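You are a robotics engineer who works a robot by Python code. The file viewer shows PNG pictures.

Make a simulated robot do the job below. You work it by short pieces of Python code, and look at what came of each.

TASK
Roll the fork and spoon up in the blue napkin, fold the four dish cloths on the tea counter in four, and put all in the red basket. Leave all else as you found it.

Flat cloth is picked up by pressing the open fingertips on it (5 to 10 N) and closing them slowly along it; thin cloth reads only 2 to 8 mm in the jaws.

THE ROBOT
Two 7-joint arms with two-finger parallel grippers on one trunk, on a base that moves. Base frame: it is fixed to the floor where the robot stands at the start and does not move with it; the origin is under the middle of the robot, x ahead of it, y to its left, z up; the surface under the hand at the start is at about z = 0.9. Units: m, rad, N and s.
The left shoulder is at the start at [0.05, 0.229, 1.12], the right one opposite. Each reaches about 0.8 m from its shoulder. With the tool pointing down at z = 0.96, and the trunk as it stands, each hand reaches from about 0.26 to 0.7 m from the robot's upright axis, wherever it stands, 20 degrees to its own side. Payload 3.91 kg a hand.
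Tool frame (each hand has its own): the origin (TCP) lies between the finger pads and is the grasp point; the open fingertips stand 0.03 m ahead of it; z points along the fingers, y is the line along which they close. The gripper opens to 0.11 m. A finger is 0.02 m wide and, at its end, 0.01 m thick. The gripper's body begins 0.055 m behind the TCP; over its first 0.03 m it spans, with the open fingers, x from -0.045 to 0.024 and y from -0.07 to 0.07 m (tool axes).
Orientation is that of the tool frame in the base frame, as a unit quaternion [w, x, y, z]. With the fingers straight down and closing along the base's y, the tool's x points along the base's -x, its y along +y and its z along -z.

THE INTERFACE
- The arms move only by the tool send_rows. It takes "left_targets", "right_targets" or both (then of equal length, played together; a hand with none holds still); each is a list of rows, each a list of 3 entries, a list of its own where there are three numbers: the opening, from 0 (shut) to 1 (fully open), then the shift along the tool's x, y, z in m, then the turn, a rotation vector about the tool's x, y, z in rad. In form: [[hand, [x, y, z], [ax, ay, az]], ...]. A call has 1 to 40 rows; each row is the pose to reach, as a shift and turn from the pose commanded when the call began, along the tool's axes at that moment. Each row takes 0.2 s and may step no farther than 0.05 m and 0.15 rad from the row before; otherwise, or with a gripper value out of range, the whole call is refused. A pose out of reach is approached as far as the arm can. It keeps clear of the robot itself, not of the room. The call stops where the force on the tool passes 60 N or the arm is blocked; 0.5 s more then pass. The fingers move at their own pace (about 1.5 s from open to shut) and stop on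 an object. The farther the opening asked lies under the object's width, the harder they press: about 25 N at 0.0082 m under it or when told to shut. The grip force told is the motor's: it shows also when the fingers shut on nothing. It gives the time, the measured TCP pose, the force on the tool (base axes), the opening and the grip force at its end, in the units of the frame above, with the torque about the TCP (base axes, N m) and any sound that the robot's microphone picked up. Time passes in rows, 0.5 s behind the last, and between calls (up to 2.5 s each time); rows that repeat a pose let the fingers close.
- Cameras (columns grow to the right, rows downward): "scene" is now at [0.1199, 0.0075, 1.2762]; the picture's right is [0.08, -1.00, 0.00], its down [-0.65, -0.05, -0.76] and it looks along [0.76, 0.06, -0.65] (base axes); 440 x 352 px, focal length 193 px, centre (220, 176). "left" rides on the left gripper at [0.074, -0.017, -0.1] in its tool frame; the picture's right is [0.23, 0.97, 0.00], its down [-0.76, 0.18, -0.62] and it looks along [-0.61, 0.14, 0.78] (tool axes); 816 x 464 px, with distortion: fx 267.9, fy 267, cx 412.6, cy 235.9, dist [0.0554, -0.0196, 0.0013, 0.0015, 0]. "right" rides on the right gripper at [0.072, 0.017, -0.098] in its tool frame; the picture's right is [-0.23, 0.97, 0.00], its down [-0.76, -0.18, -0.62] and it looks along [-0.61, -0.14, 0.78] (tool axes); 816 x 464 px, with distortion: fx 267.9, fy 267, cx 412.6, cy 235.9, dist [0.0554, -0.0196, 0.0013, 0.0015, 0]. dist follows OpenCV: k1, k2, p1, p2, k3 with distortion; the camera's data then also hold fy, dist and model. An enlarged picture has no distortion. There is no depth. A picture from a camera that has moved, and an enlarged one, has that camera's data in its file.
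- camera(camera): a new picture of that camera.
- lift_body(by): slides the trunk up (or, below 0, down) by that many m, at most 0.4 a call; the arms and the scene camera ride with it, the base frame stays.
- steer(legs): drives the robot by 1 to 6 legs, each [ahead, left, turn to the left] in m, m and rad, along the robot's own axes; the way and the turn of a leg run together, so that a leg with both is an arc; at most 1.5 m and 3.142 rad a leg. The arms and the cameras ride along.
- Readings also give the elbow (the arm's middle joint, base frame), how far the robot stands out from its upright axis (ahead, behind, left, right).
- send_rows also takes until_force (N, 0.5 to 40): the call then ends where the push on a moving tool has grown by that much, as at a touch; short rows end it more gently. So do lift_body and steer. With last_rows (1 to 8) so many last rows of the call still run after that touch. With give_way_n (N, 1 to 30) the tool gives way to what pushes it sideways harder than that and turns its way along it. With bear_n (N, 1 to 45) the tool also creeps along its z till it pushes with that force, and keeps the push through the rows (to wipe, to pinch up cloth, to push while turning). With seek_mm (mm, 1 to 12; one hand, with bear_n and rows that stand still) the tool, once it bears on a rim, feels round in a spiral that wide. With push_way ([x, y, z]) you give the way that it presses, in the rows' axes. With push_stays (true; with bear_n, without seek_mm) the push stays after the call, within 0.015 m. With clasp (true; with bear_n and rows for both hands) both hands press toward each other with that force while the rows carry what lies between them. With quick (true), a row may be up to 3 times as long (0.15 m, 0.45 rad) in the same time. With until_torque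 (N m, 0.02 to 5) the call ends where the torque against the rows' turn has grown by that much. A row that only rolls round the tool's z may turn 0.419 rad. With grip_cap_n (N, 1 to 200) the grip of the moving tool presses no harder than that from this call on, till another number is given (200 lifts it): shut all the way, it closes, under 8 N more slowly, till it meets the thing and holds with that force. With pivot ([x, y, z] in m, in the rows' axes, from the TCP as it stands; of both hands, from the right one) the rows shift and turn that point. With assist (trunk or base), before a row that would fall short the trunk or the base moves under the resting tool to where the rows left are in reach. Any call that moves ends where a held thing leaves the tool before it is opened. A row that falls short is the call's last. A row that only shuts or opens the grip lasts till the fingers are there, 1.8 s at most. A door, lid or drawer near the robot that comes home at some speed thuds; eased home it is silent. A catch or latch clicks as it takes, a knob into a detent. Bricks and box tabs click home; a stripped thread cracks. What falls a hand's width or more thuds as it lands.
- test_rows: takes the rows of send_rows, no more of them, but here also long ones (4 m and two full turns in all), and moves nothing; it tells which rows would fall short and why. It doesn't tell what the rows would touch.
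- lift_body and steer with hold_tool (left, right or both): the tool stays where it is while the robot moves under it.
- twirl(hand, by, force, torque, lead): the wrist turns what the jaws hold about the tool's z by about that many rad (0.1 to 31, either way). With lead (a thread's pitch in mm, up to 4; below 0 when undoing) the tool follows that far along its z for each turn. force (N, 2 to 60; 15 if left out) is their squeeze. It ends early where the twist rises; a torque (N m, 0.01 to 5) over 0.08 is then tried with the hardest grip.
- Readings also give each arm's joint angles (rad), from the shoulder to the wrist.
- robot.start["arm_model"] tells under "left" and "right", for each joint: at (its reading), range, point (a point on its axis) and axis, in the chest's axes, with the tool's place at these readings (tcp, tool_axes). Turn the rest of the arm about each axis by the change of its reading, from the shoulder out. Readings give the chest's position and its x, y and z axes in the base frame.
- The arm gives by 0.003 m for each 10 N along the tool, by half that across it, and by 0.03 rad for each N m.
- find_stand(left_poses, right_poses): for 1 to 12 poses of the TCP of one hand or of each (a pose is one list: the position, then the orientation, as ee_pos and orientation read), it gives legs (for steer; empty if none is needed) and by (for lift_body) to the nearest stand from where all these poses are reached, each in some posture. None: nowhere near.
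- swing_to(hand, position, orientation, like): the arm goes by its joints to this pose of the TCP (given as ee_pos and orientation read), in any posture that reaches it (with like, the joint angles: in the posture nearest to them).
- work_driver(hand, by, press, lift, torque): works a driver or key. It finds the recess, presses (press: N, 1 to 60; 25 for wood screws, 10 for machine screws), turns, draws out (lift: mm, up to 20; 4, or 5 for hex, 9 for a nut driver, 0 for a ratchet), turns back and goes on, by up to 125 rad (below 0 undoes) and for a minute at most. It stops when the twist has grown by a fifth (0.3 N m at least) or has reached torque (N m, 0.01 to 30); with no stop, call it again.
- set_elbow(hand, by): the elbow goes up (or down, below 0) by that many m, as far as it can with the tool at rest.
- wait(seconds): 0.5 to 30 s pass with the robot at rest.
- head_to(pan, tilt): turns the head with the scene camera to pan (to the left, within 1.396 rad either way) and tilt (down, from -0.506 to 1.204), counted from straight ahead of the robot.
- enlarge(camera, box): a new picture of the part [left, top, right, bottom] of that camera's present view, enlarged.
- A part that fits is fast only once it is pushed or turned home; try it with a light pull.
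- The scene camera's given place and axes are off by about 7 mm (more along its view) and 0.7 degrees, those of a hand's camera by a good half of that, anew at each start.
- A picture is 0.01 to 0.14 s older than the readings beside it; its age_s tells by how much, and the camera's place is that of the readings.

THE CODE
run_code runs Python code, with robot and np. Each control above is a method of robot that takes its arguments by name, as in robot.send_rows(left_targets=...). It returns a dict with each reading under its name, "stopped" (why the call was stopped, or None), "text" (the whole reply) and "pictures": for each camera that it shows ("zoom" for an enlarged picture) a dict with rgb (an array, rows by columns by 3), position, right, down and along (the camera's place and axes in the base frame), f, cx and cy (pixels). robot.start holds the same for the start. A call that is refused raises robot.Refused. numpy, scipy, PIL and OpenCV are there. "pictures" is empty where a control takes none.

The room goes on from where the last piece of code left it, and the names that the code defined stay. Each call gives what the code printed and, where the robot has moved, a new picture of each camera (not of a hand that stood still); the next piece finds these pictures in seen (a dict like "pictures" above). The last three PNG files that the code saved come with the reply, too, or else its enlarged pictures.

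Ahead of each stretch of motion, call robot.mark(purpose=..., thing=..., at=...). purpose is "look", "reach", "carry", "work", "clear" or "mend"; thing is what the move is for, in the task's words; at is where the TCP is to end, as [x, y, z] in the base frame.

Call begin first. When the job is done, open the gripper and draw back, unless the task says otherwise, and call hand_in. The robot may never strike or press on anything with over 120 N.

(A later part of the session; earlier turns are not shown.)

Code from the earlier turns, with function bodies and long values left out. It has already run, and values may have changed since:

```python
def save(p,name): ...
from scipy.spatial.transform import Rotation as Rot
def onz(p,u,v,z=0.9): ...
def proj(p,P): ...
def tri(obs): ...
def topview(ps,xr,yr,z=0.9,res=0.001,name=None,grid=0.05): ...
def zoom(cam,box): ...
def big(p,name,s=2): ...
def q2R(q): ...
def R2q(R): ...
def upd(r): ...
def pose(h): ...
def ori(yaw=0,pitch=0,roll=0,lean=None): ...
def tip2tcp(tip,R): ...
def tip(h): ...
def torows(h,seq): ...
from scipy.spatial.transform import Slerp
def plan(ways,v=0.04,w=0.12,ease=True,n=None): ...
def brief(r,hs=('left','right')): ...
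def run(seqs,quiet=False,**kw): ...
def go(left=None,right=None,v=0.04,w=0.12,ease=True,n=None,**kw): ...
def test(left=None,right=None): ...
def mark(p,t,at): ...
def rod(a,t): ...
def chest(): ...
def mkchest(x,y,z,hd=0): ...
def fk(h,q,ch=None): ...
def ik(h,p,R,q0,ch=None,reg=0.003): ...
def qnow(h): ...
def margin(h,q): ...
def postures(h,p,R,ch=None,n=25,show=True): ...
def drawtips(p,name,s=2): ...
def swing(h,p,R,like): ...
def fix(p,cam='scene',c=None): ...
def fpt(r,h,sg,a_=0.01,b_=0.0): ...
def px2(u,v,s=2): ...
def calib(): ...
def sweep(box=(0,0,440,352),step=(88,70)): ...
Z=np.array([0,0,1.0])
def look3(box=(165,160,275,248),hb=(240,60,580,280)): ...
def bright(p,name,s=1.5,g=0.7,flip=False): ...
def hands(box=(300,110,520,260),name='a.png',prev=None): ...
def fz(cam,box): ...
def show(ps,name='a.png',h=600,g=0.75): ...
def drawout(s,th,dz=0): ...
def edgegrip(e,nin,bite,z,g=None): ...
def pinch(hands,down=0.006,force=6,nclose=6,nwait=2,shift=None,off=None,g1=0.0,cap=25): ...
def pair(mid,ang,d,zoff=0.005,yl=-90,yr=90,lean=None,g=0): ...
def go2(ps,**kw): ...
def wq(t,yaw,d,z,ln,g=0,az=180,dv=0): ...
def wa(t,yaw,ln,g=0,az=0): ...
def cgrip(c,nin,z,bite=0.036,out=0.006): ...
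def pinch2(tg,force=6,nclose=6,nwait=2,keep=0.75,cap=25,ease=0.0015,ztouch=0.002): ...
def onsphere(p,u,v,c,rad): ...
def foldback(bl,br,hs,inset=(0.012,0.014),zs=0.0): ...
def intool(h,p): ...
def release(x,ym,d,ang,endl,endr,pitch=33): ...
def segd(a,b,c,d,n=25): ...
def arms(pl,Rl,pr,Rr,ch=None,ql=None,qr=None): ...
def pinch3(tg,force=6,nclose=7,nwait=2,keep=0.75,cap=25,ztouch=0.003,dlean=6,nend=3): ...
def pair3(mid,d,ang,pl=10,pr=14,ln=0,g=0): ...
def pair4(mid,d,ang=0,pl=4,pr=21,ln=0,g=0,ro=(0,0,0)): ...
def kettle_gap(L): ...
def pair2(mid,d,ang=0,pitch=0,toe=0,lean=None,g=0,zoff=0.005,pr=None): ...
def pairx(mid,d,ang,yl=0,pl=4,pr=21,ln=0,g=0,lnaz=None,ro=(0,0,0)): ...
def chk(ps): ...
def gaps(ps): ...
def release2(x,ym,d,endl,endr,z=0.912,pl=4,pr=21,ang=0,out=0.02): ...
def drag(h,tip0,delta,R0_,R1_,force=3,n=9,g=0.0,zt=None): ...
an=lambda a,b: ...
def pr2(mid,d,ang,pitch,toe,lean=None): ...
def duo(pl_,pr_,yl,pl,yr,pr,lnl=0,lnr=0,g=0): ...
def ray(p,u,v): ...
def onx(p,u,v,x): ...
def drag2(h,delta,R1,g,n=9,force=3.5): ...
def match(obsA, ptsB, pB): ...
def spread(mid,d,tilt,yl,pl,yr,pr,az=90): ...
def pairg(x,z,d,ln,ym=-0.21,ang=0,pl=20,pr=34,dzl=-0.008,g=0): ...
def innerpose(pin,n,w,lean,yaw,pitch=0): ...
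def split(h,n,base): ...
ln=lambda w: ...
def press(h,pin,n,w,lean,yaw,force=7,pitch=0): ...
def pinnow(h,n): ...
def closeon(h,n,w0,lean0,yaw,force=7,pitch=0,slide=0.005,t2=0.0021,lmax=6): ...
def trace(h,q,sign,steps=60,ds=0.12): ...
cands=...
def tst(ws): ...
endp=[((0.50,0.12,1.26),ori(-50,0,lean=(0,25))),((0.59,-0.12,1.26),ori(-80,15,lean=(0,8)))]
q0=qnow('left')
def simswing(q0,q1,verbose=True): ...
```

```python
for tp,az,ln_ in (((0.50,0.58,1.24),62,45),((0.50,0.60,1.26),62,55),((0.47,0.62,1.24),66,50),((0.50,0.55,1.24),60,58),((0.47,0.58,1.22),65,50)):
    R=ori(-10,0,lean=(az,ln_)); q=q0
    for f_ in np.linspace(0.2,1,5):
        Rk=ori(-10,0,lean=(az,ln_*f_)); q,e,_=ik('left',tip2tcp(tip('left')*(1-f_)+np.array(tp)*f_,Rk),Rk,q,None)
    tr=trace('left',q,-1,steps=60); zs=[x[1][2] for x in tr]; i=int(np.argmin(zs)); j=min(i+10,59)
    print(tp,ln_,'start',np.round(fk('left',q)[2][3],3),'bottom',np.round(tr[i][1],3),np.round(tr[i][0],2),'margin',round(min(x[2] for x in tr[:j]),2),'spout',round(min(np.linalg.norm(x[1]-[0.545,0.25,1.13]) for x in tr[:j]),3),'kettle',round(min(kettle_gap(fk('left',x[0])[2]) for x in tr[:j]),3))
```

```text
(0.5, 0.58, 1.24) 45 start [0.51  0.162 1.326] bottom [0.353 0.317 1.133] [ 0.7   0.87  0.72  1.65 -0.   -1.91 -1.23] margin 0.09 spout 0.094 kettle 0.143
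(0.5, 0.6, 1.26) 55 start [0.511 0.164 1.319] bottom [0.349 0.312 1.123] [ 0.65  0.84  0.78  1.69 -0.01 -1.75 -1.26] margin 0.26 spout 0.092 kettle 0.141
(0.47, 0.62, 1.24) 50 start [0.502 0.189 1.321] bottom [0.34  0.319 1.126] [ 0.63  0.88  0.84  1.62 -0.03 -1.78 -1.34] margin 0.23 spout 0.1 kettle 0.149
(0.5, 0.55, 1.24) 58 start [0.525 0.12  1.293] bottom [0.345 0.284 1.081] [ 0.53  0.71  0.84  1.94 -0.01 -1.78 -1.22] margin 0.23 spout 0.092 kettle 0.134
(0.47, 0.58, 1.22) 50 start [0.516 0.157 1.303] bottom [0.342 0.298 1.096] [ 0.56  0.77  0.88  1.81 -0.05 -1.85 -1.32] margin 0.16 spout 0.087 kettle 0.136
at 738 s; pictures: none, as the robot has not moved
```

```python
ps_=fz('scene',[0,140,73,198]); A=show([ps_],'a.png',h=500)
for tp,az,ln_ in (((0.40,0.66,1.25),76,48),((0.36,0.68,1.26),80,48),((0.40,0.70,1.27),77,48),((0.33,0.66,1.26),82,50)):
    R=ori(-10,0,lean=(az,ln_)); q=q0
    for f_ in np.linspace(0.2,1,5):
        Rk=ori(-10,0,lean=(az,ln_*f_)); q,e,_=ik('left',tip2tcp(tip('left')*(1-f_)+np.array(tp)*f_,Rk),Rk,q,None)
    tr=trace('left',q,-1,steps=60); zs=[x[1][2] for x in tr]; i=int(np.argmin(zs)); j=min(i+10,59)
    print(tp,ln_,'start',np.round(fk('left',q)[2][3],3),'bottom',np.round(tr[i][1],3),np.round(tr[i][0],2),'margin',round(min(x[2] for x in tr[:j]),2),'spout',round(min(np.linalg.norm(x[1]-[0.545,0.25,1.13]) for x in tr[:j]),3),'kettle',round(min(kettle_gap(fk('left',x[0])[2]) for x in tr[:j]),3))
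pl=fz('left',[230,150,350,270]); B=show([pl],'b.png',h=500)
```

```text
(0.4, 0.66, 1.25) 48 start [0.477 0.232 1.332] bottom [0.303 0.344 1.147] [ 0.52  1.02  0.95  1.52 -0.03 -1.78 -1.44] margin 0.22 spout 0.134 kettle 0.176
(0.36, 0.68, 1.26) 48 start [0.459 0.255 1.341] bottom [0.292 0.353 1.16 ] [ 0.51  1.08  1.02  1.46 -0.06 -1.77 -1.54] margin 0.24 spout 0.16 kettle 0.198
(0.4, 0.7, 1.27) 48 start [0.452 0.262 1.346] bottom [0.31  0.356 1.186] [ 0.72  1.12  0.82  1.28 -0.07 -1.68 -1.49] margin 0.33 spout 0.174 kettle 0.211
(0.33, 0.66, 1.26) 50 start [0.466 0.247 1.338] bottom [0.274 0.348 1.14 ] [ 0.34  1.04  1.16  1.62 -0.04 -1.82 -1.57] margin 0.19 spout 0.148 kettle 0.189
at 738 s; pictures: a.png, b.png
```

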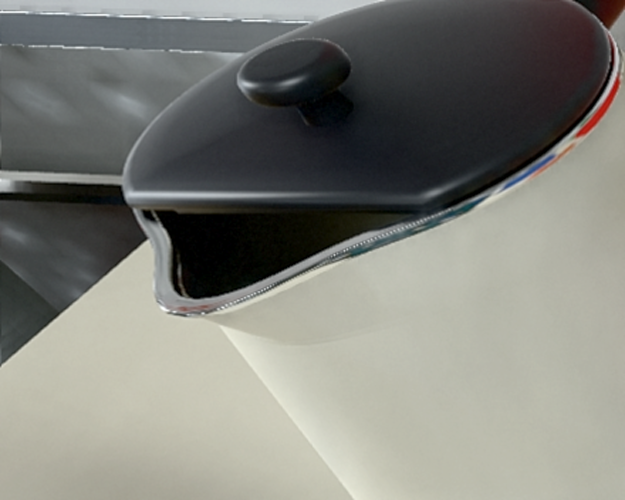

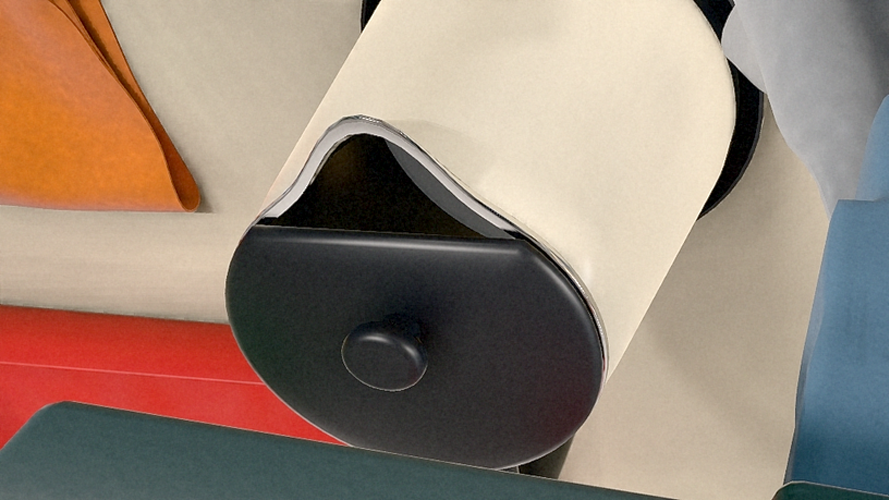

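```python
print('spout',tri([A(168,312),B(358,117)]),'knob',tri([A(293,62),B(383,360)]))
R=ori(-10,0,lean=(76,48)); w_=(tip2tcp((0.41,0.67,1.26),R),R,0)
t=test(left=[w_])
if 'every row' in t['text']:
    mark('mend','grey dish cloth',w_[0])
    r=go(left=[w_],v=0.035,w=0.12)
    tr=trace('left',qnow('left'),-1,steps=60); zs=[x[1][2] for x in tr]; i=int(np.argmin(zs))
    print('bottom',np.round(tr[i][1],3),'margin',round(min(x[2] for x in tr[:i+10]),2),'spout',round(min(np.linalg.norm(x[1]-[0.56,0.265,1.12]) for x in tr[:i+10]),3))
```

```text
spout (array([0.56655605, 0.27324779, 1.11199957]), [np.float64(0.00019554133362936806), np.float64(0.00019554133362947263)]) knob (array([0.6365217 , 0.27125222, 1.13608504]), [np.float64(0.0002066386346089024), np.float64(0.00020663863460886403)])
every row is in reach
t=739.8 stopped=None
 left tcp [0.4045 0.6483 1.2795] tip [0.4099 0.6701 1.2596] F [0.4, -0.5, 0.0] w 0.0025 gf 25.2 elbow [0.4722, 0.234, 1.3482] q [ 1.85  0.49  1.28  1.44 -1.25 -1.09 -2.25]
  | left joints allow a turn about the tool's z of: [1.745, -5.236] stops so far: 2
bottom [0.313 0.346 1.161] margin 0.26 spout 0.158
at 740 s; pictures: scene, left
```

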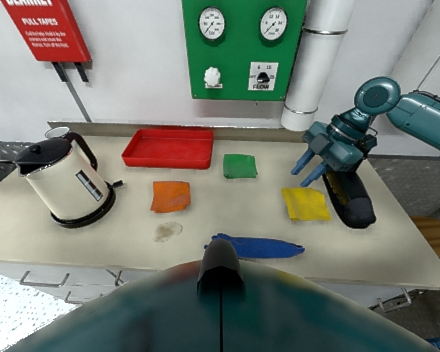

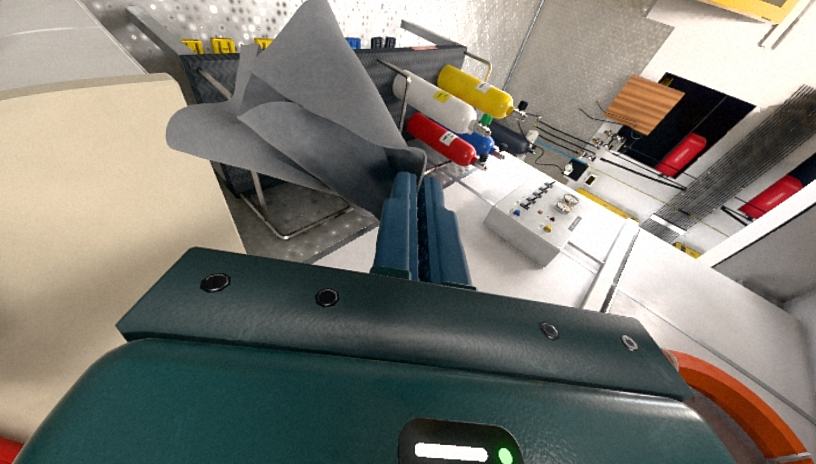

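```python
r=upd(robot.set_elbow(hand='left',by=-0.25)); brief(r,['left'])
def mk(ws): return [(tip2tcp(p_,R_),R_,0) for p_,R_ in ws]
ws=[((0.46,0.47,1.25),ori(-20,0,lean=(58,48))),((0.49,0.28,1.25),ori(-35,0,lean=(35,40))),((0.53,0.08,1.255),ori(-55,0,lean=(0,28))),((0.59,-0.12,1.265),ori(-80,15,lean=(0,10)))]
print(tst(ws))
```

```text
t=744.5 stopped=None
 left tcp [0.404  0.6485 1.2793] tip [0.4093 0.6702 1.2593] F [0.0, -0.5, 0.1] w 0.0025 gf 25.4 elbow [0.335, 0.3392, 1.162] q [ 0.74  0.99  0.87  1.44 -0.17 -1.74 -1.53]
  | left hand out of reach, approached as far as the arm can: row 1 stops so far: 2
left hand would fall short: row 4 (row 4: joint 2 at its end (1 is at the shoulder); short by 0.011 m and 0.035 rad; another posture of the arm reaches the last pose; with assist the robot looks for a
at 745 s; pictures: scene
```

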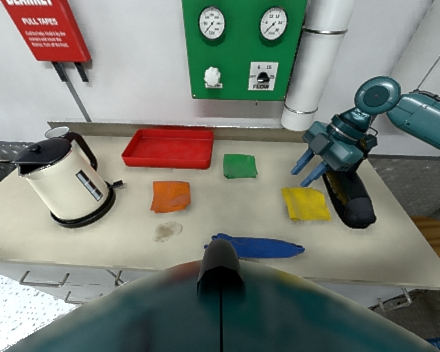

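```python
q0=qnow('left')
for tp,R,g in (((0.46,0.47,1.25),ori(-20,0,lean=(58,45)),[1.2,1.7,-0.7,1.9,1.0,-1.8,-0.3]),((0.50,0.26,1.25),ori(-35,0,lean=(30,35)),[1.5,1.5,-1.0,2.2,1.4,-1.9,0]),((0.54,0.06,1.255),ori(-55,0,lean=(0,25)),[1.6,1.0,-1.1,2.2,1.6,-1.8,0]),((0.59,-0.12,1.265),ori(-80,15,lean=(0,10)),[1.7,0.55,-1.2,1.8,1.8,-1.7,-0.2])):
    q1,e,_=ik('left',tip2tcp(tp,R),R,np.array(g),None); print(tp,np.round(q1,2),round(e,4)); print(simswing(q0,q1))
```

```text
(0.46, 0.47, 1.25) [ 1.37  2.05 -0.97  2.1   1.18 -1.51 -0.32] 0.0
   [0.409 0.67  1.26 ] [ 0.18  0.73 -0.66] cl 82 [0.335 0.339 1.162]
   [0.448 0.635 1.399] [ 0.31  0.86 -0.41] cl 87 [0.314 0.361 1.208]
   [0.483 0.577 1.479] [ 0.43  0.88 -0.22] cl 91 [0.283 0.374 1.248]
   [0.512 0.525 1.493] [ 0.51  0.84 -0.18] cl 80 [0.243 0.381 1.279]
   [0.524 0.497 1.448] [ 0.54  0.8  -0.27] cl 65 [0.196 0.38  1.3  ]
   [0.508 0.486 1.36 ] [ 0.49  0.73 -0.47] cl 66 [0.146 0.371 1.309]
   [0.46 0.47 1.25] [ 0.37  0.6  -0.71] cl 75 [0.094 0.354 1.306]
(np.float64(0.232), np.float64(1.271), np.float64(0.231))
(0.5, 0.26, 1.25) [ 1.62  1.66 -0.9   2.37  1.51 -1.86 -0.  ] 0.0
   [0.409 0.67  1.26 ] [ 0.18  0.73 -0.66] cl 82 [0.335 0.339 1.162]
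   [0.473 0.612 1.387] [ 0.42  0.8  -0.44] cl 94 [0.331 0.353 1.2  ]
   [0.521 0.523 1.462] [ 0.61  0.74 -0.29] cl 101 [0.317 0.364 1.233]
   [0.554 0.431 1.474] [ 0.73  0.63 -0.27] cl 93 [0.296 0.372 1.259]
   [0.566 0.356 1.429] [ 0.77  0.51 -0.39] cl 75 [0.269 0.378 1.277]
   [0.55  0.302 1.346] [ 0.69  0.4  -0.6 ] cl 63 [0.239 0.381 1.284]
   [0.5  0.26 1.25] [ 0.5   0.29 -0.82] cl 60 [0.206 0.381 1.281]
(np.float64(0.22), np.float64(1.275), np.float64(0.231))
(0.54, 0.06, 1.255) [ 1.77  0.99 -1.02  2.27  1.7  -1.92  0.3 ] 0.0
   [0.409 0.67  1.26 ] [ 0.18  0.73 -0.66] cl 82 [0.335 0.339 1.162]
   [0.528 0.589 1.35 ] [ 0.51  0.7  -0.51] cl 91 [0.357 0.336 1.184]
   [0.614 0.464 1.413] [ 0.76  0.52 -0.4 ] cl 90 [0.374 0.333 1.209]
   [0.657 0.32  1.432] [ 0.88  0.26 -0.39] cl 77 [0.387 0.33  1.235]
   [0.654 0.188 1.401] [ 0.85  0.04 -0.52] cl 59 [0.396 0.327 1.262]
   [0.612 0.097 1.334] [ 0.69 -0.06 -0.72] cl 44 [0.399 0.324 1.289]
   [0.54  0.06  1.255] [ 0.42 -0.   -0.91] cl 38 [0.397 0.322 1.316]
(np.float64(0.222), np.float64(1.28), np.float64(0.204))
(0.59, -0.12, 1.265) [ 1.81  0.5  -1.18  1.82  1.75 -1.7  -0.02] 0.0
   [0.409 0.67  1.26 ] [ 0.18  0.73 -0.66] cl 82 [0.335 0.339 1.162]
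   [0.577 0.579 1.309] [ 0.55  0.61 -0.57] cl 81 [0.375 0.322 1.172]
   [0.7   0.426 1.358] [ 0.8   0.33 -0.49] cl 72 [0.413 0.301 1.192]
   [0.755 0.24  1.388] [ 0.87 -0.02 -0.49] cl 55 [0.445 0.279 1.221]
   [0.739 0.064 1.381] [ 0.75 -0.3  -0.59] cl 34 [0.47  0.254 1.258]
   [ 0.674 -0.064  1.334] [ 0.5  -0.39 -0.77] cl 17 [0.485 0.228 1.299]
   [ 0.59  -0.12   1.265] [ 0.21 -0.25 -0.94] cl 10 [0.49  0.202 1.344]
(np.float64(0.25), np.float64(1.28), np.float64(0.138))
at 745 s; pictures: none, as the robot has not moved
```

```python
for tp,R,g in (((0.41,0.67,1.26),ori(-10,0,lean=(76,48)),[1.1,1.7,-0.5,1.45,1.0,-1.4,-0.6]),((0.47,0.56,1.26),ori(-18,0,lean=(62,48)),[1.0,1.5,-0.4,1.7,0.9,-1.7,-0.4]),((0.52,0.42,1.26),ori(-28,0,lean=(48,45)),[1.1,1.4,-0.5,2.0,1.0,-1.8,-0.2]),((0.57,0.25,1.26),ori(-40,0,lean=(25,42)),[1.2,1.0,-0.6,2.1,1.0,-1.9,-0.1])):
    q1,e,_=ik('left',tip2tcp(tp,R),R,np.array(g),None); print(tp,np.round(q1,2),round(e,4),simswing(q0,q1,False),np.round(fk('left',q1)[2][3],3))
```

```text
(0.41, 0.67, 1.26) [ 1.14  1.99 -0.93  1.44  1.09 -1.27 -0.64] 0.0 (np.float64(0.191), np.float64(1.28), np.float64(0.231)) [0.123 0.361 1.326]
(0.47, 0.56, 1.26) [ 1.2   2.02 -0.92  1.8   1.13 -1.32 -0.46] 0.0 (np.float64(0.201), np.float64(1.28), np.float64(0.231)) [0.11  0.357 1.324]
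(0.52, 0.42, 1.26) [ 1.23  1.9  -0.79  2.1   1.21 -1.52 -0.29] 0.0 (np.float64(0.206), np.float64(1.28), np.float64(0.231)) [0.141 0.369 1.312]
(0.57, 0.25, 1.26) [ 1.17  1.47 -0.51  2.28  1.27 -1.8  -0.07] 0.0 (np.float64(0.175), np.float64(1.28), np.float64(0.231)) [0.263 0.379 1.27 ]
at 745 s; pictures: none, as the robot has not moved
```

```python
tp=(0.47,0.52,1.255); R=ori(-20,0,lean=(60,50))
q1,e,_=ik('left',tip2tcp(tp,R),R,np.array([1.2,1.9,-0.8,1.9,1.1,-1.4,-0.4]),None)
for q,el,m in trace('left',q1,+1,steps=24)[::2]: print(np.round(q,2),np.round(el,3),round(m,2),simswing(q0,q,False))
```

```text
[ 1.15  2.11 -0.92  1.98  1.13 -1.28 -0.33] [0.092 0.346 1.34 ] 0.46 (np.float64(0.226), np.float64(1.274), np.float64(0.231))
[ 0.98  2.18 -0.86  1.98  1.19 -1.17 -0.28] [0.089 0.334 1.373] 0.38 (np.float64(0.227), np.float64(1.274), np.float64(0.231))
[ 0.82  2.27 -0.82  1.98  1.25 -1.04 -0.23] [0.091 0.318 1.408] 0.3 (np.float64(0.231), np.float64(1.274), np.float64(0.231))
[ 0.67  2.37 -0.81  1.98  1.31 -0.9  -0.18] [0.099 0.299 1.444] 0.2 (np.float64(0.237), np.float64(1.274), np.float64(0.231))
[ 0.53  2.47 -0.81  1.98  1.38 -0.75 -0.13] [0.113 0.276 1.478] 0.1 (np.float64(0.242), np.float64(1.274), np.float64(0.231))
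[ 0.39  2.57 -0.84  1.98  1.44 -0.6  -0.09] [0.135 0.252 1.508] -0.0 (np.float64(0.246), np.float64(1.274), np.float64(0.231))
[ 0.26  2.67 -0.88  1.98  1.52 -0.45 -0.06] [0.161 0.227 1.532] -0.1 (np.float64(0.248), np.float64(1.274), np.float64(0.231))
[ 0.14  2.76 -0.92  1.98  1.61 -0.3  -0.06] [0.192 0.203 1.55 ] -0.19 (np.float64(0.248), np.float64(1.273), np.float64(0.231))
[ 0.03  2.83 -0.97  1.98  1.74 -0.17 -0.11] [0.221 0.183 1.559] -0.26 (np.float64(0.244), np.float64(1.261), np.float64(0.231))
[-0.03  2.87 -1.    1.98  1.9  -0.11 -0.24] [0.238 0.172 1.563] -0.3 (np.float64(0.24), np.float64(1.253), np.float64(0.231))
[-0.06  2.88 -1.02  1.98  2.08 -0.07 -0.39] [0.246 0.167 1.564] -0.32 (np.float64(0.236), np.float64(1.243), np.float64(0.231))
[-0.07  2.89 -1.03  1.98  2.25 -0.06 -0.56] [0.251 0.164 1.564] -0.33 (np.float64(0.232), np.float64(1.235), np.float64(0.231))
at 745 s; pictures: none, as the robot has not moved
```

```python
cand=trace('left',q1,-1,steps=40)
for k,(q,el,m) in enumerate(cand):
    if k%3==0: print(k,np.round(q,2),np.round(el,3),round(m,2),simswing(q0,q,False))
```

```text
0 [ 1.33  2.05 -1.    1.98  1.08 -1.38 -0.38] [0.098 0.355 1.31 ] 0.52 (np.float64(0.226), np.float64(1.274), np.float64(0.231))
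3 [ 1.6   1.98 -1.16  1.98  1.   -1.49 -0.45] [0.111 0.363 1.274] 0.51 (np.float64(0.231), np.float64(1.274), np.float64(0.231))
6 [ 1.88  1.95 -1.34  1.98  0.93 -1.59 -0.52] [0.126 0.367 1.245] 0.42 (np.float64(0.238), np.float64(1.274), np.float64(0.231))
9 [ 2.16  1.93 -1.53  1.98  0.86 -1.67 -0.58] [0.143 0.368 1.22 ] 0.34 (np.float64(0.248), np.float64(1.274), np.float64(0.231))
12 [ 2.44  1.94 -1.72  1.98  0.79 -1.75 -0.65] [0.161 0.368 1.197] 0.26 (np.float64(0.26), np.float64(1.274), np.float64(0.231))
15 [ 2.71  1.96 -1.9   1.98  0.7  -1.82 -0.73] [0.183 0.365 1.175] 0.19 (np.float64(0.271), np.float64(1.274), np.float64(0.231))
18 [ 2.98  2.01 -2.07  1.98  0.6  -1.89 -0.83] [0.21  0.359 1.153] -0.02 (np.float64(0.283), np.float64(1.274), np.float64(0.231))
21 [ 3.24  2.09 -2.2   1.98  0.46 -1.97 -0.97] [0.244 0.349 1.133] -0.27 (np.float64(0.297), np.float64(1.274), np.float64(0.231))
24 [ 3.47  2.18 -2.29  1.98  0.29 -2.02 -1.13] [0.284 0.333 1.116] -0.5 (np.float64(0.313), np.float64(1.274), np.float64(0.231))
27 [ 3.67  2.3  -2.33  1.98  0.1  -2.06 -1.32] [0.328 0.313 1.108] -0.7 (np.float64(0.332), np.float64(1.274), np.float64(0.227))
30 [ 3.84  2.42 -2.33  1.98 -0.11 -2.06 -1.52] [0.373 0.288 1.109] -0.88 (np.float64(0.356), np.float64(1.253), np.float64(0.177))
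33 [ 4.01  2.54 -2.31  1.98 -0.31 -2.02 -1.72] [0.416 0.259 1.12 ] -1.04 (np.float64(0.387), np.float64(1.227), np.float64(0.129))
36 [ 4.18  2.66 -2.27  1.98 -0.51 -1.94 -1.92] [0.456 0.227 1.144] -1.21 (np.float64(0.425), np.float64(1.184), np.float64(0.093))
39 [ 4.35  2.79 -2.2   1.98 -0.7  -1.82 -2.1 ] [0.49  0.194 1.179] -1.38 (np.float64(0.467), np.float64(1.137), np.float64(0.093))
at 745 s; pictures: none, as the robot has not moved
```

```python
rng=np.random.default_rng(1); best=[]
def evalq(q1):
    pa=fk('left',q0)[0]; pb=fk('left',q1)[0]; dev=0; cl=9; zt=9
    for s_ in np.linspace(0.05,1,14):
        p_,R_,L,_=fk('left',q0*(1-s_)+q1*s_); d_=pb-pa; f_=np.clip((p_-pa)@d_/(d_@d_),0,1); dev=max(dev,np.linalg.norm(p_-pa-f_*d_)); t_=p_+R_[:,2]*0.03; zt=min(zt,t_[2])
        hd=min(np.linalg.norm(t_[:2]-[0.645,0.275])-0.07,np.linalg.norm(t_[:2]-[0.567,0.273])); cl=min(cl,max(hd-0.05,t_[2]-0.34-1.14))
    return dev,cl,zt,t_,R_[:,2],L[3]
for k in range(4000):
    q1=np.array([rng.uniform(0.8,2.0),rng.uniform(0.3,1.7),rng.uniform(-1.2,-0.35),rng.uniform(1.7,2.4),rng.uniform(0.8,2.0),rng.uniform(-1.97,-1.5),0.0])
    p_,R_,L,_=fk('left',q1); t_=p_+R_[:,2]*0.03
    if not(1.24<t_[2]<1.33 and 0.42<t_[0]<0.62): continue
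    dev,cl,zt,t_,ax,el=evalq(q1)
    if dev<0.19 and zt>1.23: best.append((cl,dev,q1,t_,ax,el))
best.sort(key=lambda x:-x[0])
for b in best[:8]: print(round(b[0],3),round(b[1],3),np.round(b[2],2),np.round(b[3],3),np.round(b[4],2),np.round(b[5],3))
```

```text
0.136 0.149 [ 1.17  1.66 -0.79  1.75  0.89 -1.6   0.  ] [0.557 0.517 1.253] [ 0.31  0.68 -0.67] [0.211 0.381 1.288]
0.113 0.118 [ 0.97  1.68 -0.42  1.83  0.98 -1.76  0.  ] [0.538 0.482 1.301] [ 0.33  0.65 -0.68] [0.208 0.38  1.299]
0.107 0.089 [ 1.11  1.51 -0.4   1.76  0.85 -1.95  0.  ] [0.542 0.477 1.314] [ 0.3   0.64 -0.71] [0.251 0.38  1.274]
0.097 0.092 [ 1.01  1.49 -0.35  1.71  0.9  -1.89  0.  ] [0.563 0.476 1.285] [ 0.32  0.57 -0.76] [0.257 0.38  1.268]
0.093 0.187 [ 1.57  1.66 -1.15  1.87  0.92 -1.62  0.  ] [0.567 0.473 1.246] [ 0.38  0.63 -0.68] [0.21  0.382 1.278]
0.088 0.144 [ 1.14  1.61 -0.68  1.84  0.97 -1.75  0.  ] [0.56  0.465 1.252] [ 0.31  0.61 -0.73] [0.225 0.382 1.284]
0.085 0.145 [ 1.53  1.58 -0.93  1.76  1.14 -1.93  0.  ] [0.534 0.448 1.263] [ 0.26  0.46 -0.85] [0.231 0.381 1.281]
0.085 0.185 [ 1.74  1.68 -1.19  1.95  1.   -1.78  0.  ] [0.536 0.449 1.27 ] [ 0.37  0.6  -0.71] [0.203 0.381 1.274]
at 745 s; pictures: none, as the robot has not moved
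```

```python
tp=(0.545,0.475,1.25); R=ori(-25,0,lean=(62,43))
q1,e,_=ik('left',tip2tcp(tp,R),R,np.array([1.14,1.61,-0.68,1.84,0.97,-1.75,-0.3]),None); print(np.round(q1,2),e,evalq(q1)[:3])
if evalq(q1)[0]<0.19:
    x_,y_,z_,w_=R.as_quat(); mark('mend','grey dish cloth',tip2tcp(tp,R))
    try:
        r=upd(robot.swing_to(hand='left',position=[float(v) for v in tip2tcp(tp,R)],orientation=[float(w_),float(x_),float(y_),float(z_)],like=[float(v) for v in q1])); brief(r,['left'])
        ws=[((0.485,0.37,1.235),ori(-32,0,lean=(50,32))),((0.475,0.22,1.23),ori(-42,0,lean=(30,20))),((0.51,0.06,1.24),ori(-60,0,lean=(0,18))),((0.59,-0.12,1.26),ori(-80,15,lean=(0,10)))]
        print(tst(ws)); q=qnow('left')
        for p_,R_ in ws:
            q,e,_=ik('left',tip2tcp(p_,R_),R_,q,None); print(np.round(q,2),round(e,4))
    except robot.Refused as ex: print('refused',ex)
```

```text
[ 1.13  1.7  -0.72  1.85  1.03 -1.67 -0.41] 9.9312003344544e-07 (np.float64(0.157914198222091), np.float64(0.10302459330727555), np.float64(1.2500003883230366))
t=750.0 stopped=None
 left tcp [0.5355 0.4571 1.2718] tip [0.5452 0.4752 1.2499] F [0.1, -0.3, 0.1] w 0.0024 gf 24.6 elbow [0.1979, 0.38, 1.298] q [ 1.09  1.72 -0.69  1.86  1.04 -1.66 -0.4 ]
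  | stops so far: 2
every row is in reach
[ 1.22  1.89 -0.73  2.16  1.43 -1.7  -0.3 ] 0.0
[ 2.12  1.55 -1.4   2.33  1.74 -1.99  0.03] 0.0002
[ 2.08  1.07 -1.38  2.3   1.88 -1.77  0.22] 0.0
[ 1.96  0.54 -1.37  1.83  1.84 -1.55 -0.05] 0.0
at 750 s; pictures: scene, left
```

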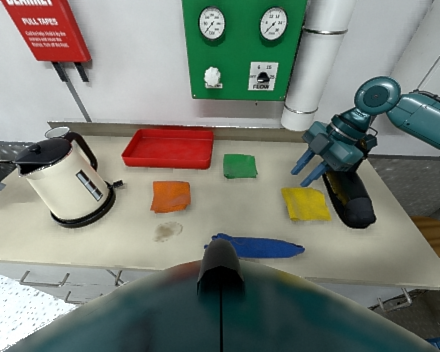

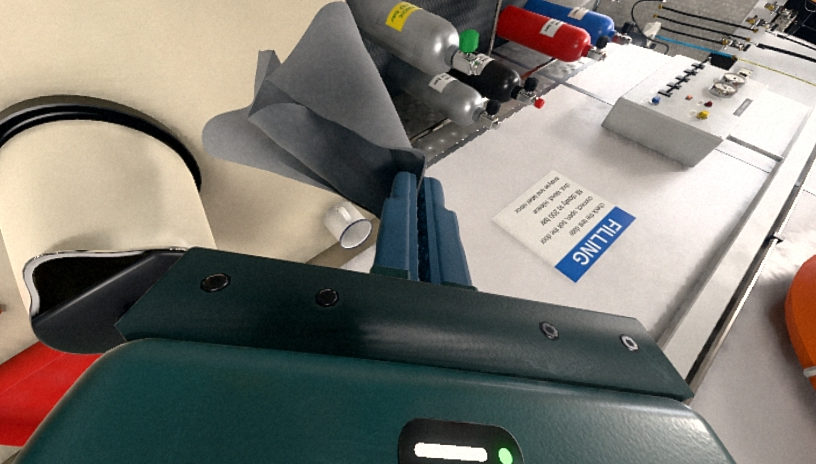

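```python
def chain(ws,h='left',n=4):
    q=qnow(h); P0,R0_=pose(h); out=[]
    for p_,R_ in ws:
        P1=tip2tcp(p_,R_)
        for f_ in np.linspace(1/n,1,n):
            q,e,_=ik(h,P0+(P1-P0)*f_,Slerp([0,1],Rot.concatenate([R0_,R_]))(f_),q,None); out.append(q)
        P0,R0_=P1,R_; print(np.round(q,2),round(e,4),np.round(fk(h,q)[2][3],3))
    return np.array(out)
ws=[((0.49,0.37,1.225),ori(-32,0,lean=(35,30))),((0.48,0.22,1.22),ori(-42,0,lean=(-5,22))),((0.515,0.06,1.235),ori(-60,0,lean=(-25,22))),((0.59,-0.12,1.26),ori(-80,15,lean=(0,10)))]
Q=chain(ws); print(Q[:,5].min(),Q[:,3].max()); print(tst(ws))
```

```text
[ 1.26  1.97 -0.82  2.13  1.54 -1.54 -0.35] 0.0 [0.122 0.363 1.315]
[ 1.31  1.8  -0.7   2.31  1.86 -1.64 -0.14] 0.0 [0.169 0.376 1.299]
[ 1.5   1.08 -0.75  2.32  1.79 -1.88  0.21] 0.0 [0.379 0.338 1.273]
[ 1.64  0.43 -0.99  1.83  1.62 -1.86 -0.  ] 0.0 [0.507 0.184 1.302]
-1.8928484686125597 2.351178085496666
every row is in reach
at 752 s; pictures: scene
```

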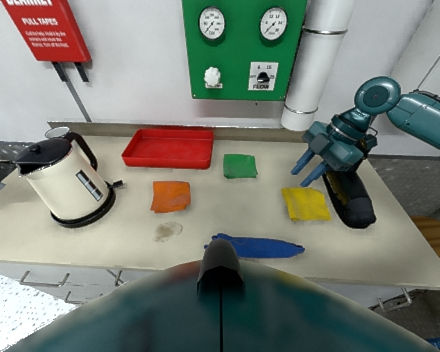

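```python
ws[-1]=((0.60,-0.15,1.275),ori(-82,18,lean=(0,8)))
wl=mk(ws); mark('carry','grey dish cloth',wl[-1][0])
r=go(left=wl,v=0.035,w=0.12)
p=fz('scene',[150,70,350,250]); pl=fz('left',[260,0,560,220]); B=show([p,pl],'b.png',h=620,g=0.75)
```

```text
t=756.5 stopped=None
 left tcp [ 0.5948 -0.1409  1.305 ] tip [ 0.6    -0.1501  1.2769] F [0.1, -0.1, -0.3] w 0.0024 gf 25.0 elbow [0.5069, 0.1721, 1.3319] q [ 1.75  0.39 -1.09  1.7   1.71 -1.74 -0.06]
  | left joints allow a turn about the tool's z of: [2.967, -3.142] stops so far: 2
at 757 s; pictures: scene, left, b.png
```

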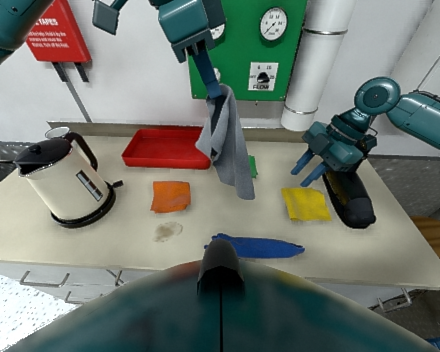

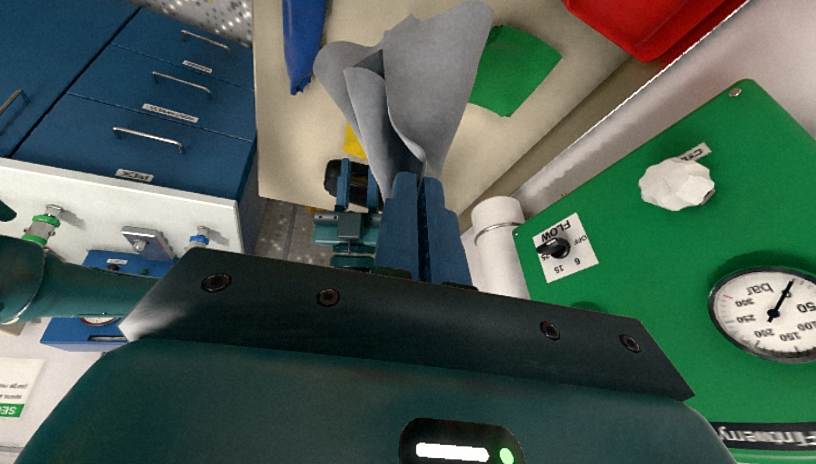

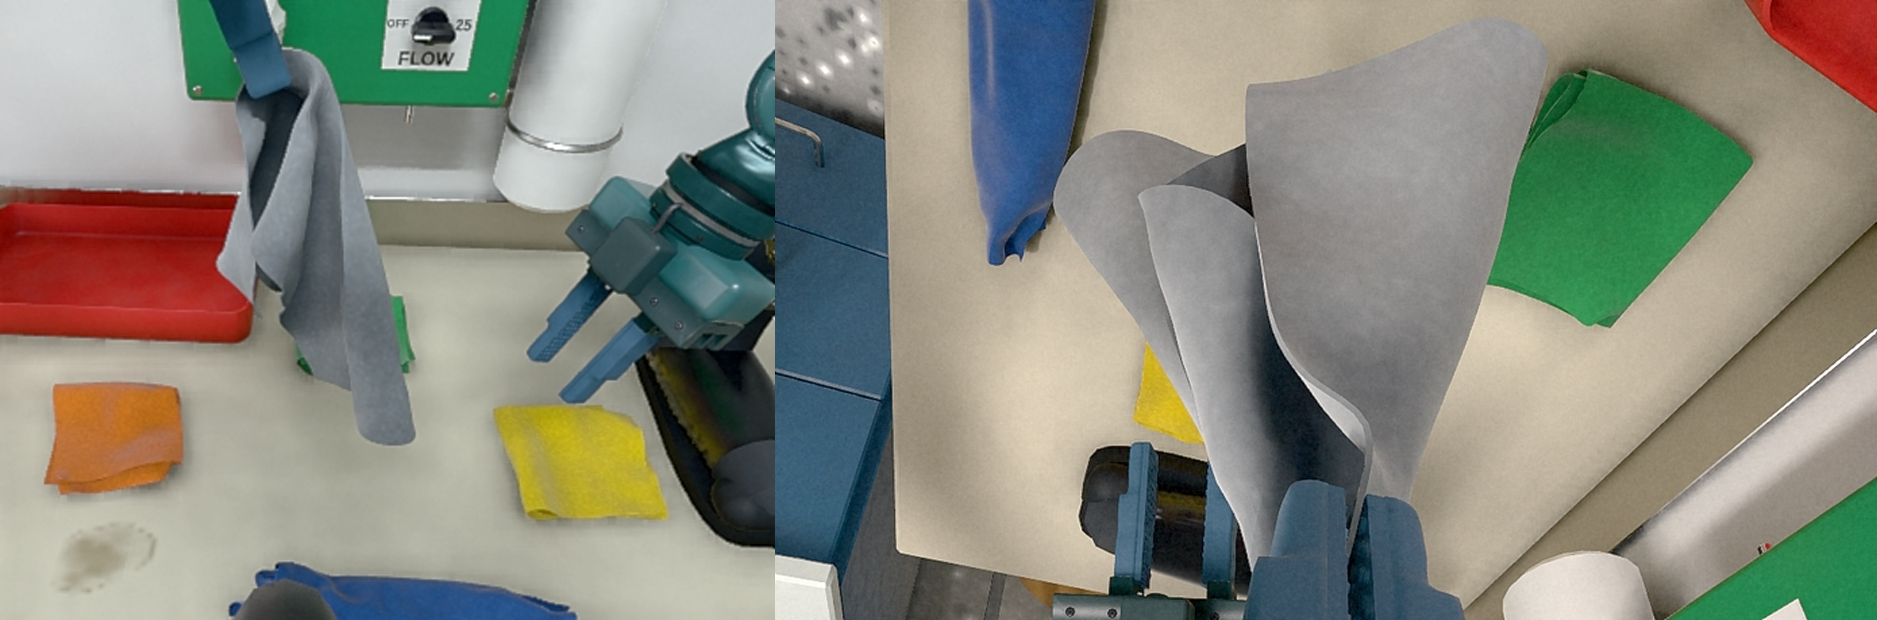

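```python
p1=fz('scene',[180,75,270,147]); p2=fz('scene',[180,135,270,207]); A=show([p1,p2],'a.png',h=750,g=0.85)
pr=fix(robot.camera(camera='right')['pictures']['right'],'right'); show([pr],'c.png',h=600)
pl=fz('left',[300,0,510,200]); B=show([pl],'b.png',h=800,g=1.1)
```

```text
at 761 s; pictures: a.png, c.png, b.png
```

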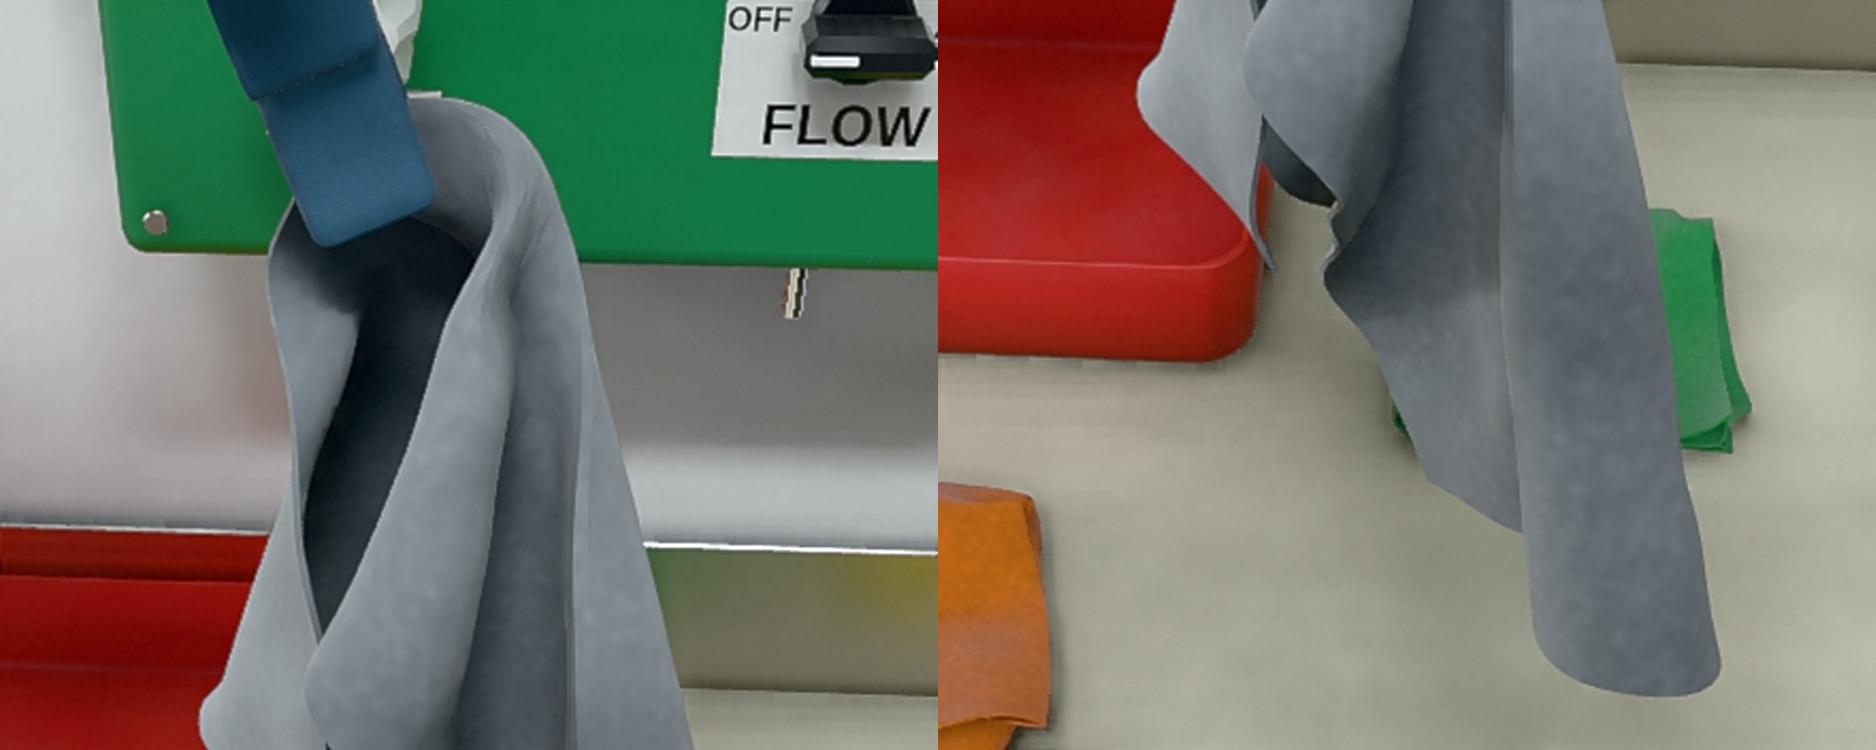

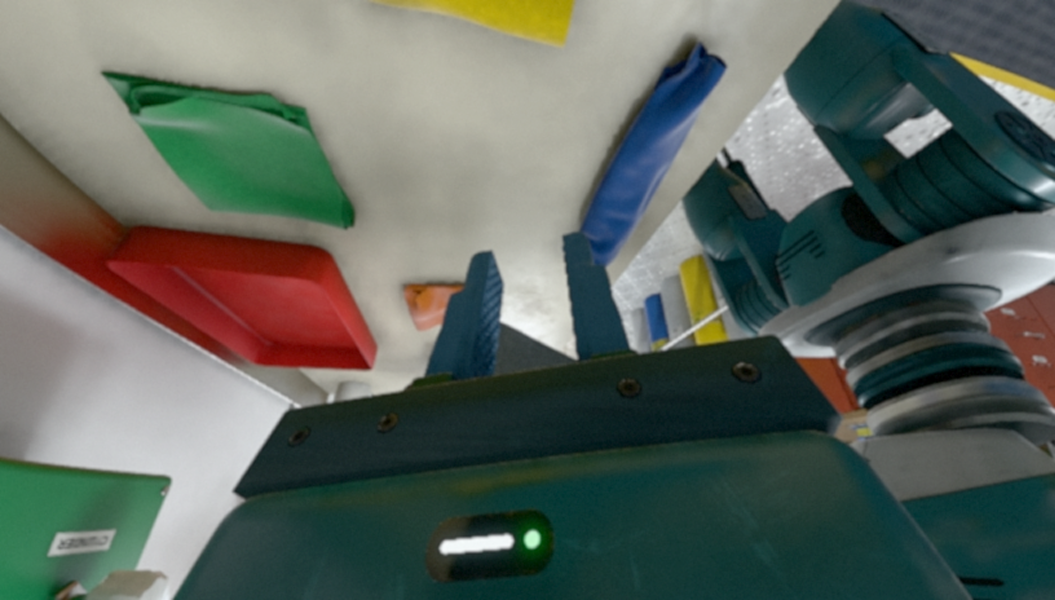

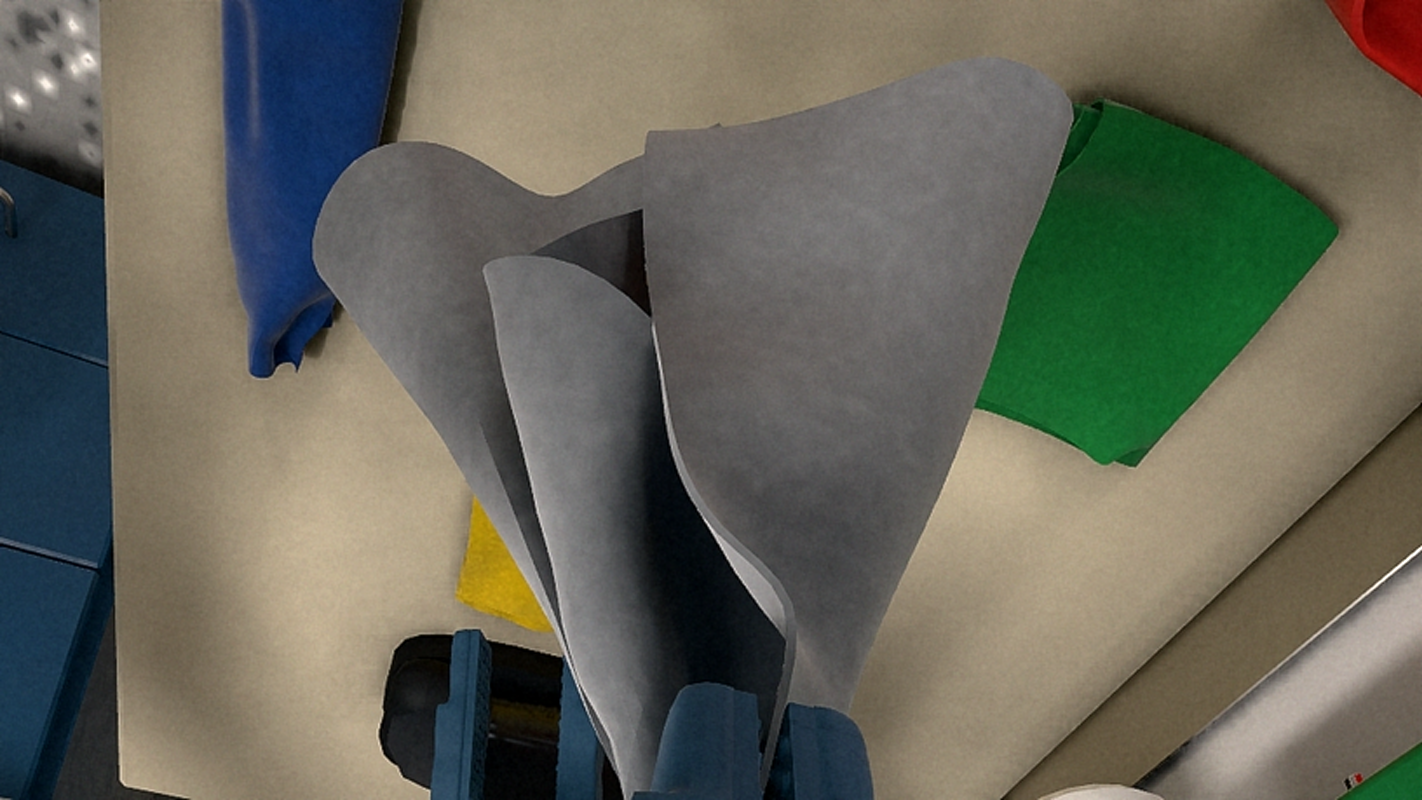

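```python
T=tip('left')
def tr2(uvl,uvs):
    X,e=tri([B(*uvl),A(*uvs)]); print(uvl,uvs,np.round(X,3),'err %.4f'%e[0],'dist from tips %.3f'%np.linalg.norm(X-T)); return X
tr2((648,131),(1274,270)); tr2((718,124),(1427,482)); tr2((484,268),(1245,70)); tr2((380,148),(1580,690)); tr2((315,240),(1715,680)); tr2((1000,58),(1138,95));tr2((484,268),(1335,210)); tr2((718,124),(1325,280))
```

```text
(648, 131) (1274, 270) [ 0.584 -0.14   1.142] err 0.0017 dist from tips 0.137
(718, 124) (1427, 482) [ 0.615 -0.174  1.042] err 0.0028 dist from tips 0.236
(484, 268) (1245, 70) [ 0.558 -0.137  1.21 ] err 0.0025 dist from tips 0.080
(380, 148) (1580, 690) [ 0.535 -0.202  1.062] err 0.0058 dist from tips 0.230
(315, 240) (1715, 680) [ 0.523 -0.224  1.078] err 0.0094 dist from tips 0.225
(1000, 58) (1138, 95) [ 0.639 -0.108  1.143] err 0.0020 dist from tips 0.145
(484, 268) (1335, 210) [ 0.559 -0.153  1.179] err 0.0015 dist from tips 0.106
(718, 124) (1325, 280) [ 0.602 -0.147  1.12 ] err 0.0056 dist from tips 0.157
at 761 s; pictures: none, as the robot has not moved
```

```python
rz=Rot.from_euler('z',52,degrees=True); T0=tip('left'); RL0=pose('left')[1]; T1=np.array([0.60,-0.125,1.275]); RL1=rz*RL0
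kc=T1+rz.apply(np.array([0.584,-0.14,1.142])-T0); print(kc)
az=78; u=np.array([np.cos(np.radians(az)),np.sin(np.radians(az)),0]); RRh=ori(az,98)
Rm=ori(95,60); RLm=Rot.from_euler('z',26,degrees=True)*RL0
wl=[(tip2tcp((T0+T1)/2,RLm),RLm,0),(tip2tcp(T1,RL1),RL1,0)]
wr=[(tip2tcp((0.58,-0.31,1.10),Rm),Rm,0.25),(tip2tcp(kc-u*0.12-0.005*Z,RRh),RRh,0.24)]
print(gaps(list(zip(wl,wr)))); chk(list(zip(wl,wr))); t=test(wl,wr)
if 'every row' in t['text']:
    mark('reach','grey dish cloth',wr[-1][0])
    r=go(wl,wr,v=0.025,w=0.11)
    p=fz('scene',[165,80,305,215]); pl=fz('left',[280,0,560,220]); A=show([p,pl],'a.png',h=620,g=0.9)
    pr=fz('right',[260,40,560,280]); B=show([pr],'b.png',h=700,g=0.8)
```

```text
[ 0.58215437 -0.13141965  1.1400652 ]
[(np.float64(0.429), np.float64(0.254), np.float64(0.0)), (np.float64(0.432), np.float64(0.272), np.float64(0.0))]
[ 0.591 -0.132  1.304] [ 0.582 -0.336  1.115] err 0.0000 ql [ 1.81  0.39 -1.15  1.78  1.63 -1.78  0.43] qr [ 0.93  1.13 -0.97  1.85  2.28 -1.15 -1.21]
[ 0.59  -0.123  1.303] [ 0.551 -0.278  1.131] err 0.0000 ql [ 1.87  0.36 -1.21  1.79  1.6  -1.86  0.89] qr [ 0.17  0.97 -0.47  2.08  2.63 -0.68 -1.62]
every row is in reach
t=764.8 stopped=None
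 left tcp [ 0.5898 -0.1234  1.303 ] tip [ 0.6003 -0.1249  1.2749] F [0.1, -0.3, -0.1] w 0.0024 gf 25.3 elbow [0.489, 0.17, 1.387] q [ 1.97  0.39 -1.32  1.78  1.67 -1.77  0.88]
 right tcp [ 0.5509 -0.2782  1.1307] tip [ 0.5571 -0.2492  1.135 ] F [-6.9, 1.6, 2.0] w 0.0268 gf 0.0 elbow [0.2699, -0.6421, 1.1001] q [ 0.2   1.   -0.51  2.08  2.69 -0.67 -1.67]
  | left joints allow a turn about the tool's z of: [3.84, -2.094] right joints allow a turn about the tool's z of: [4.712, -1.92] stops so far: 2
at 766 s; pictures: scene, right, left, a.png, b.png
```

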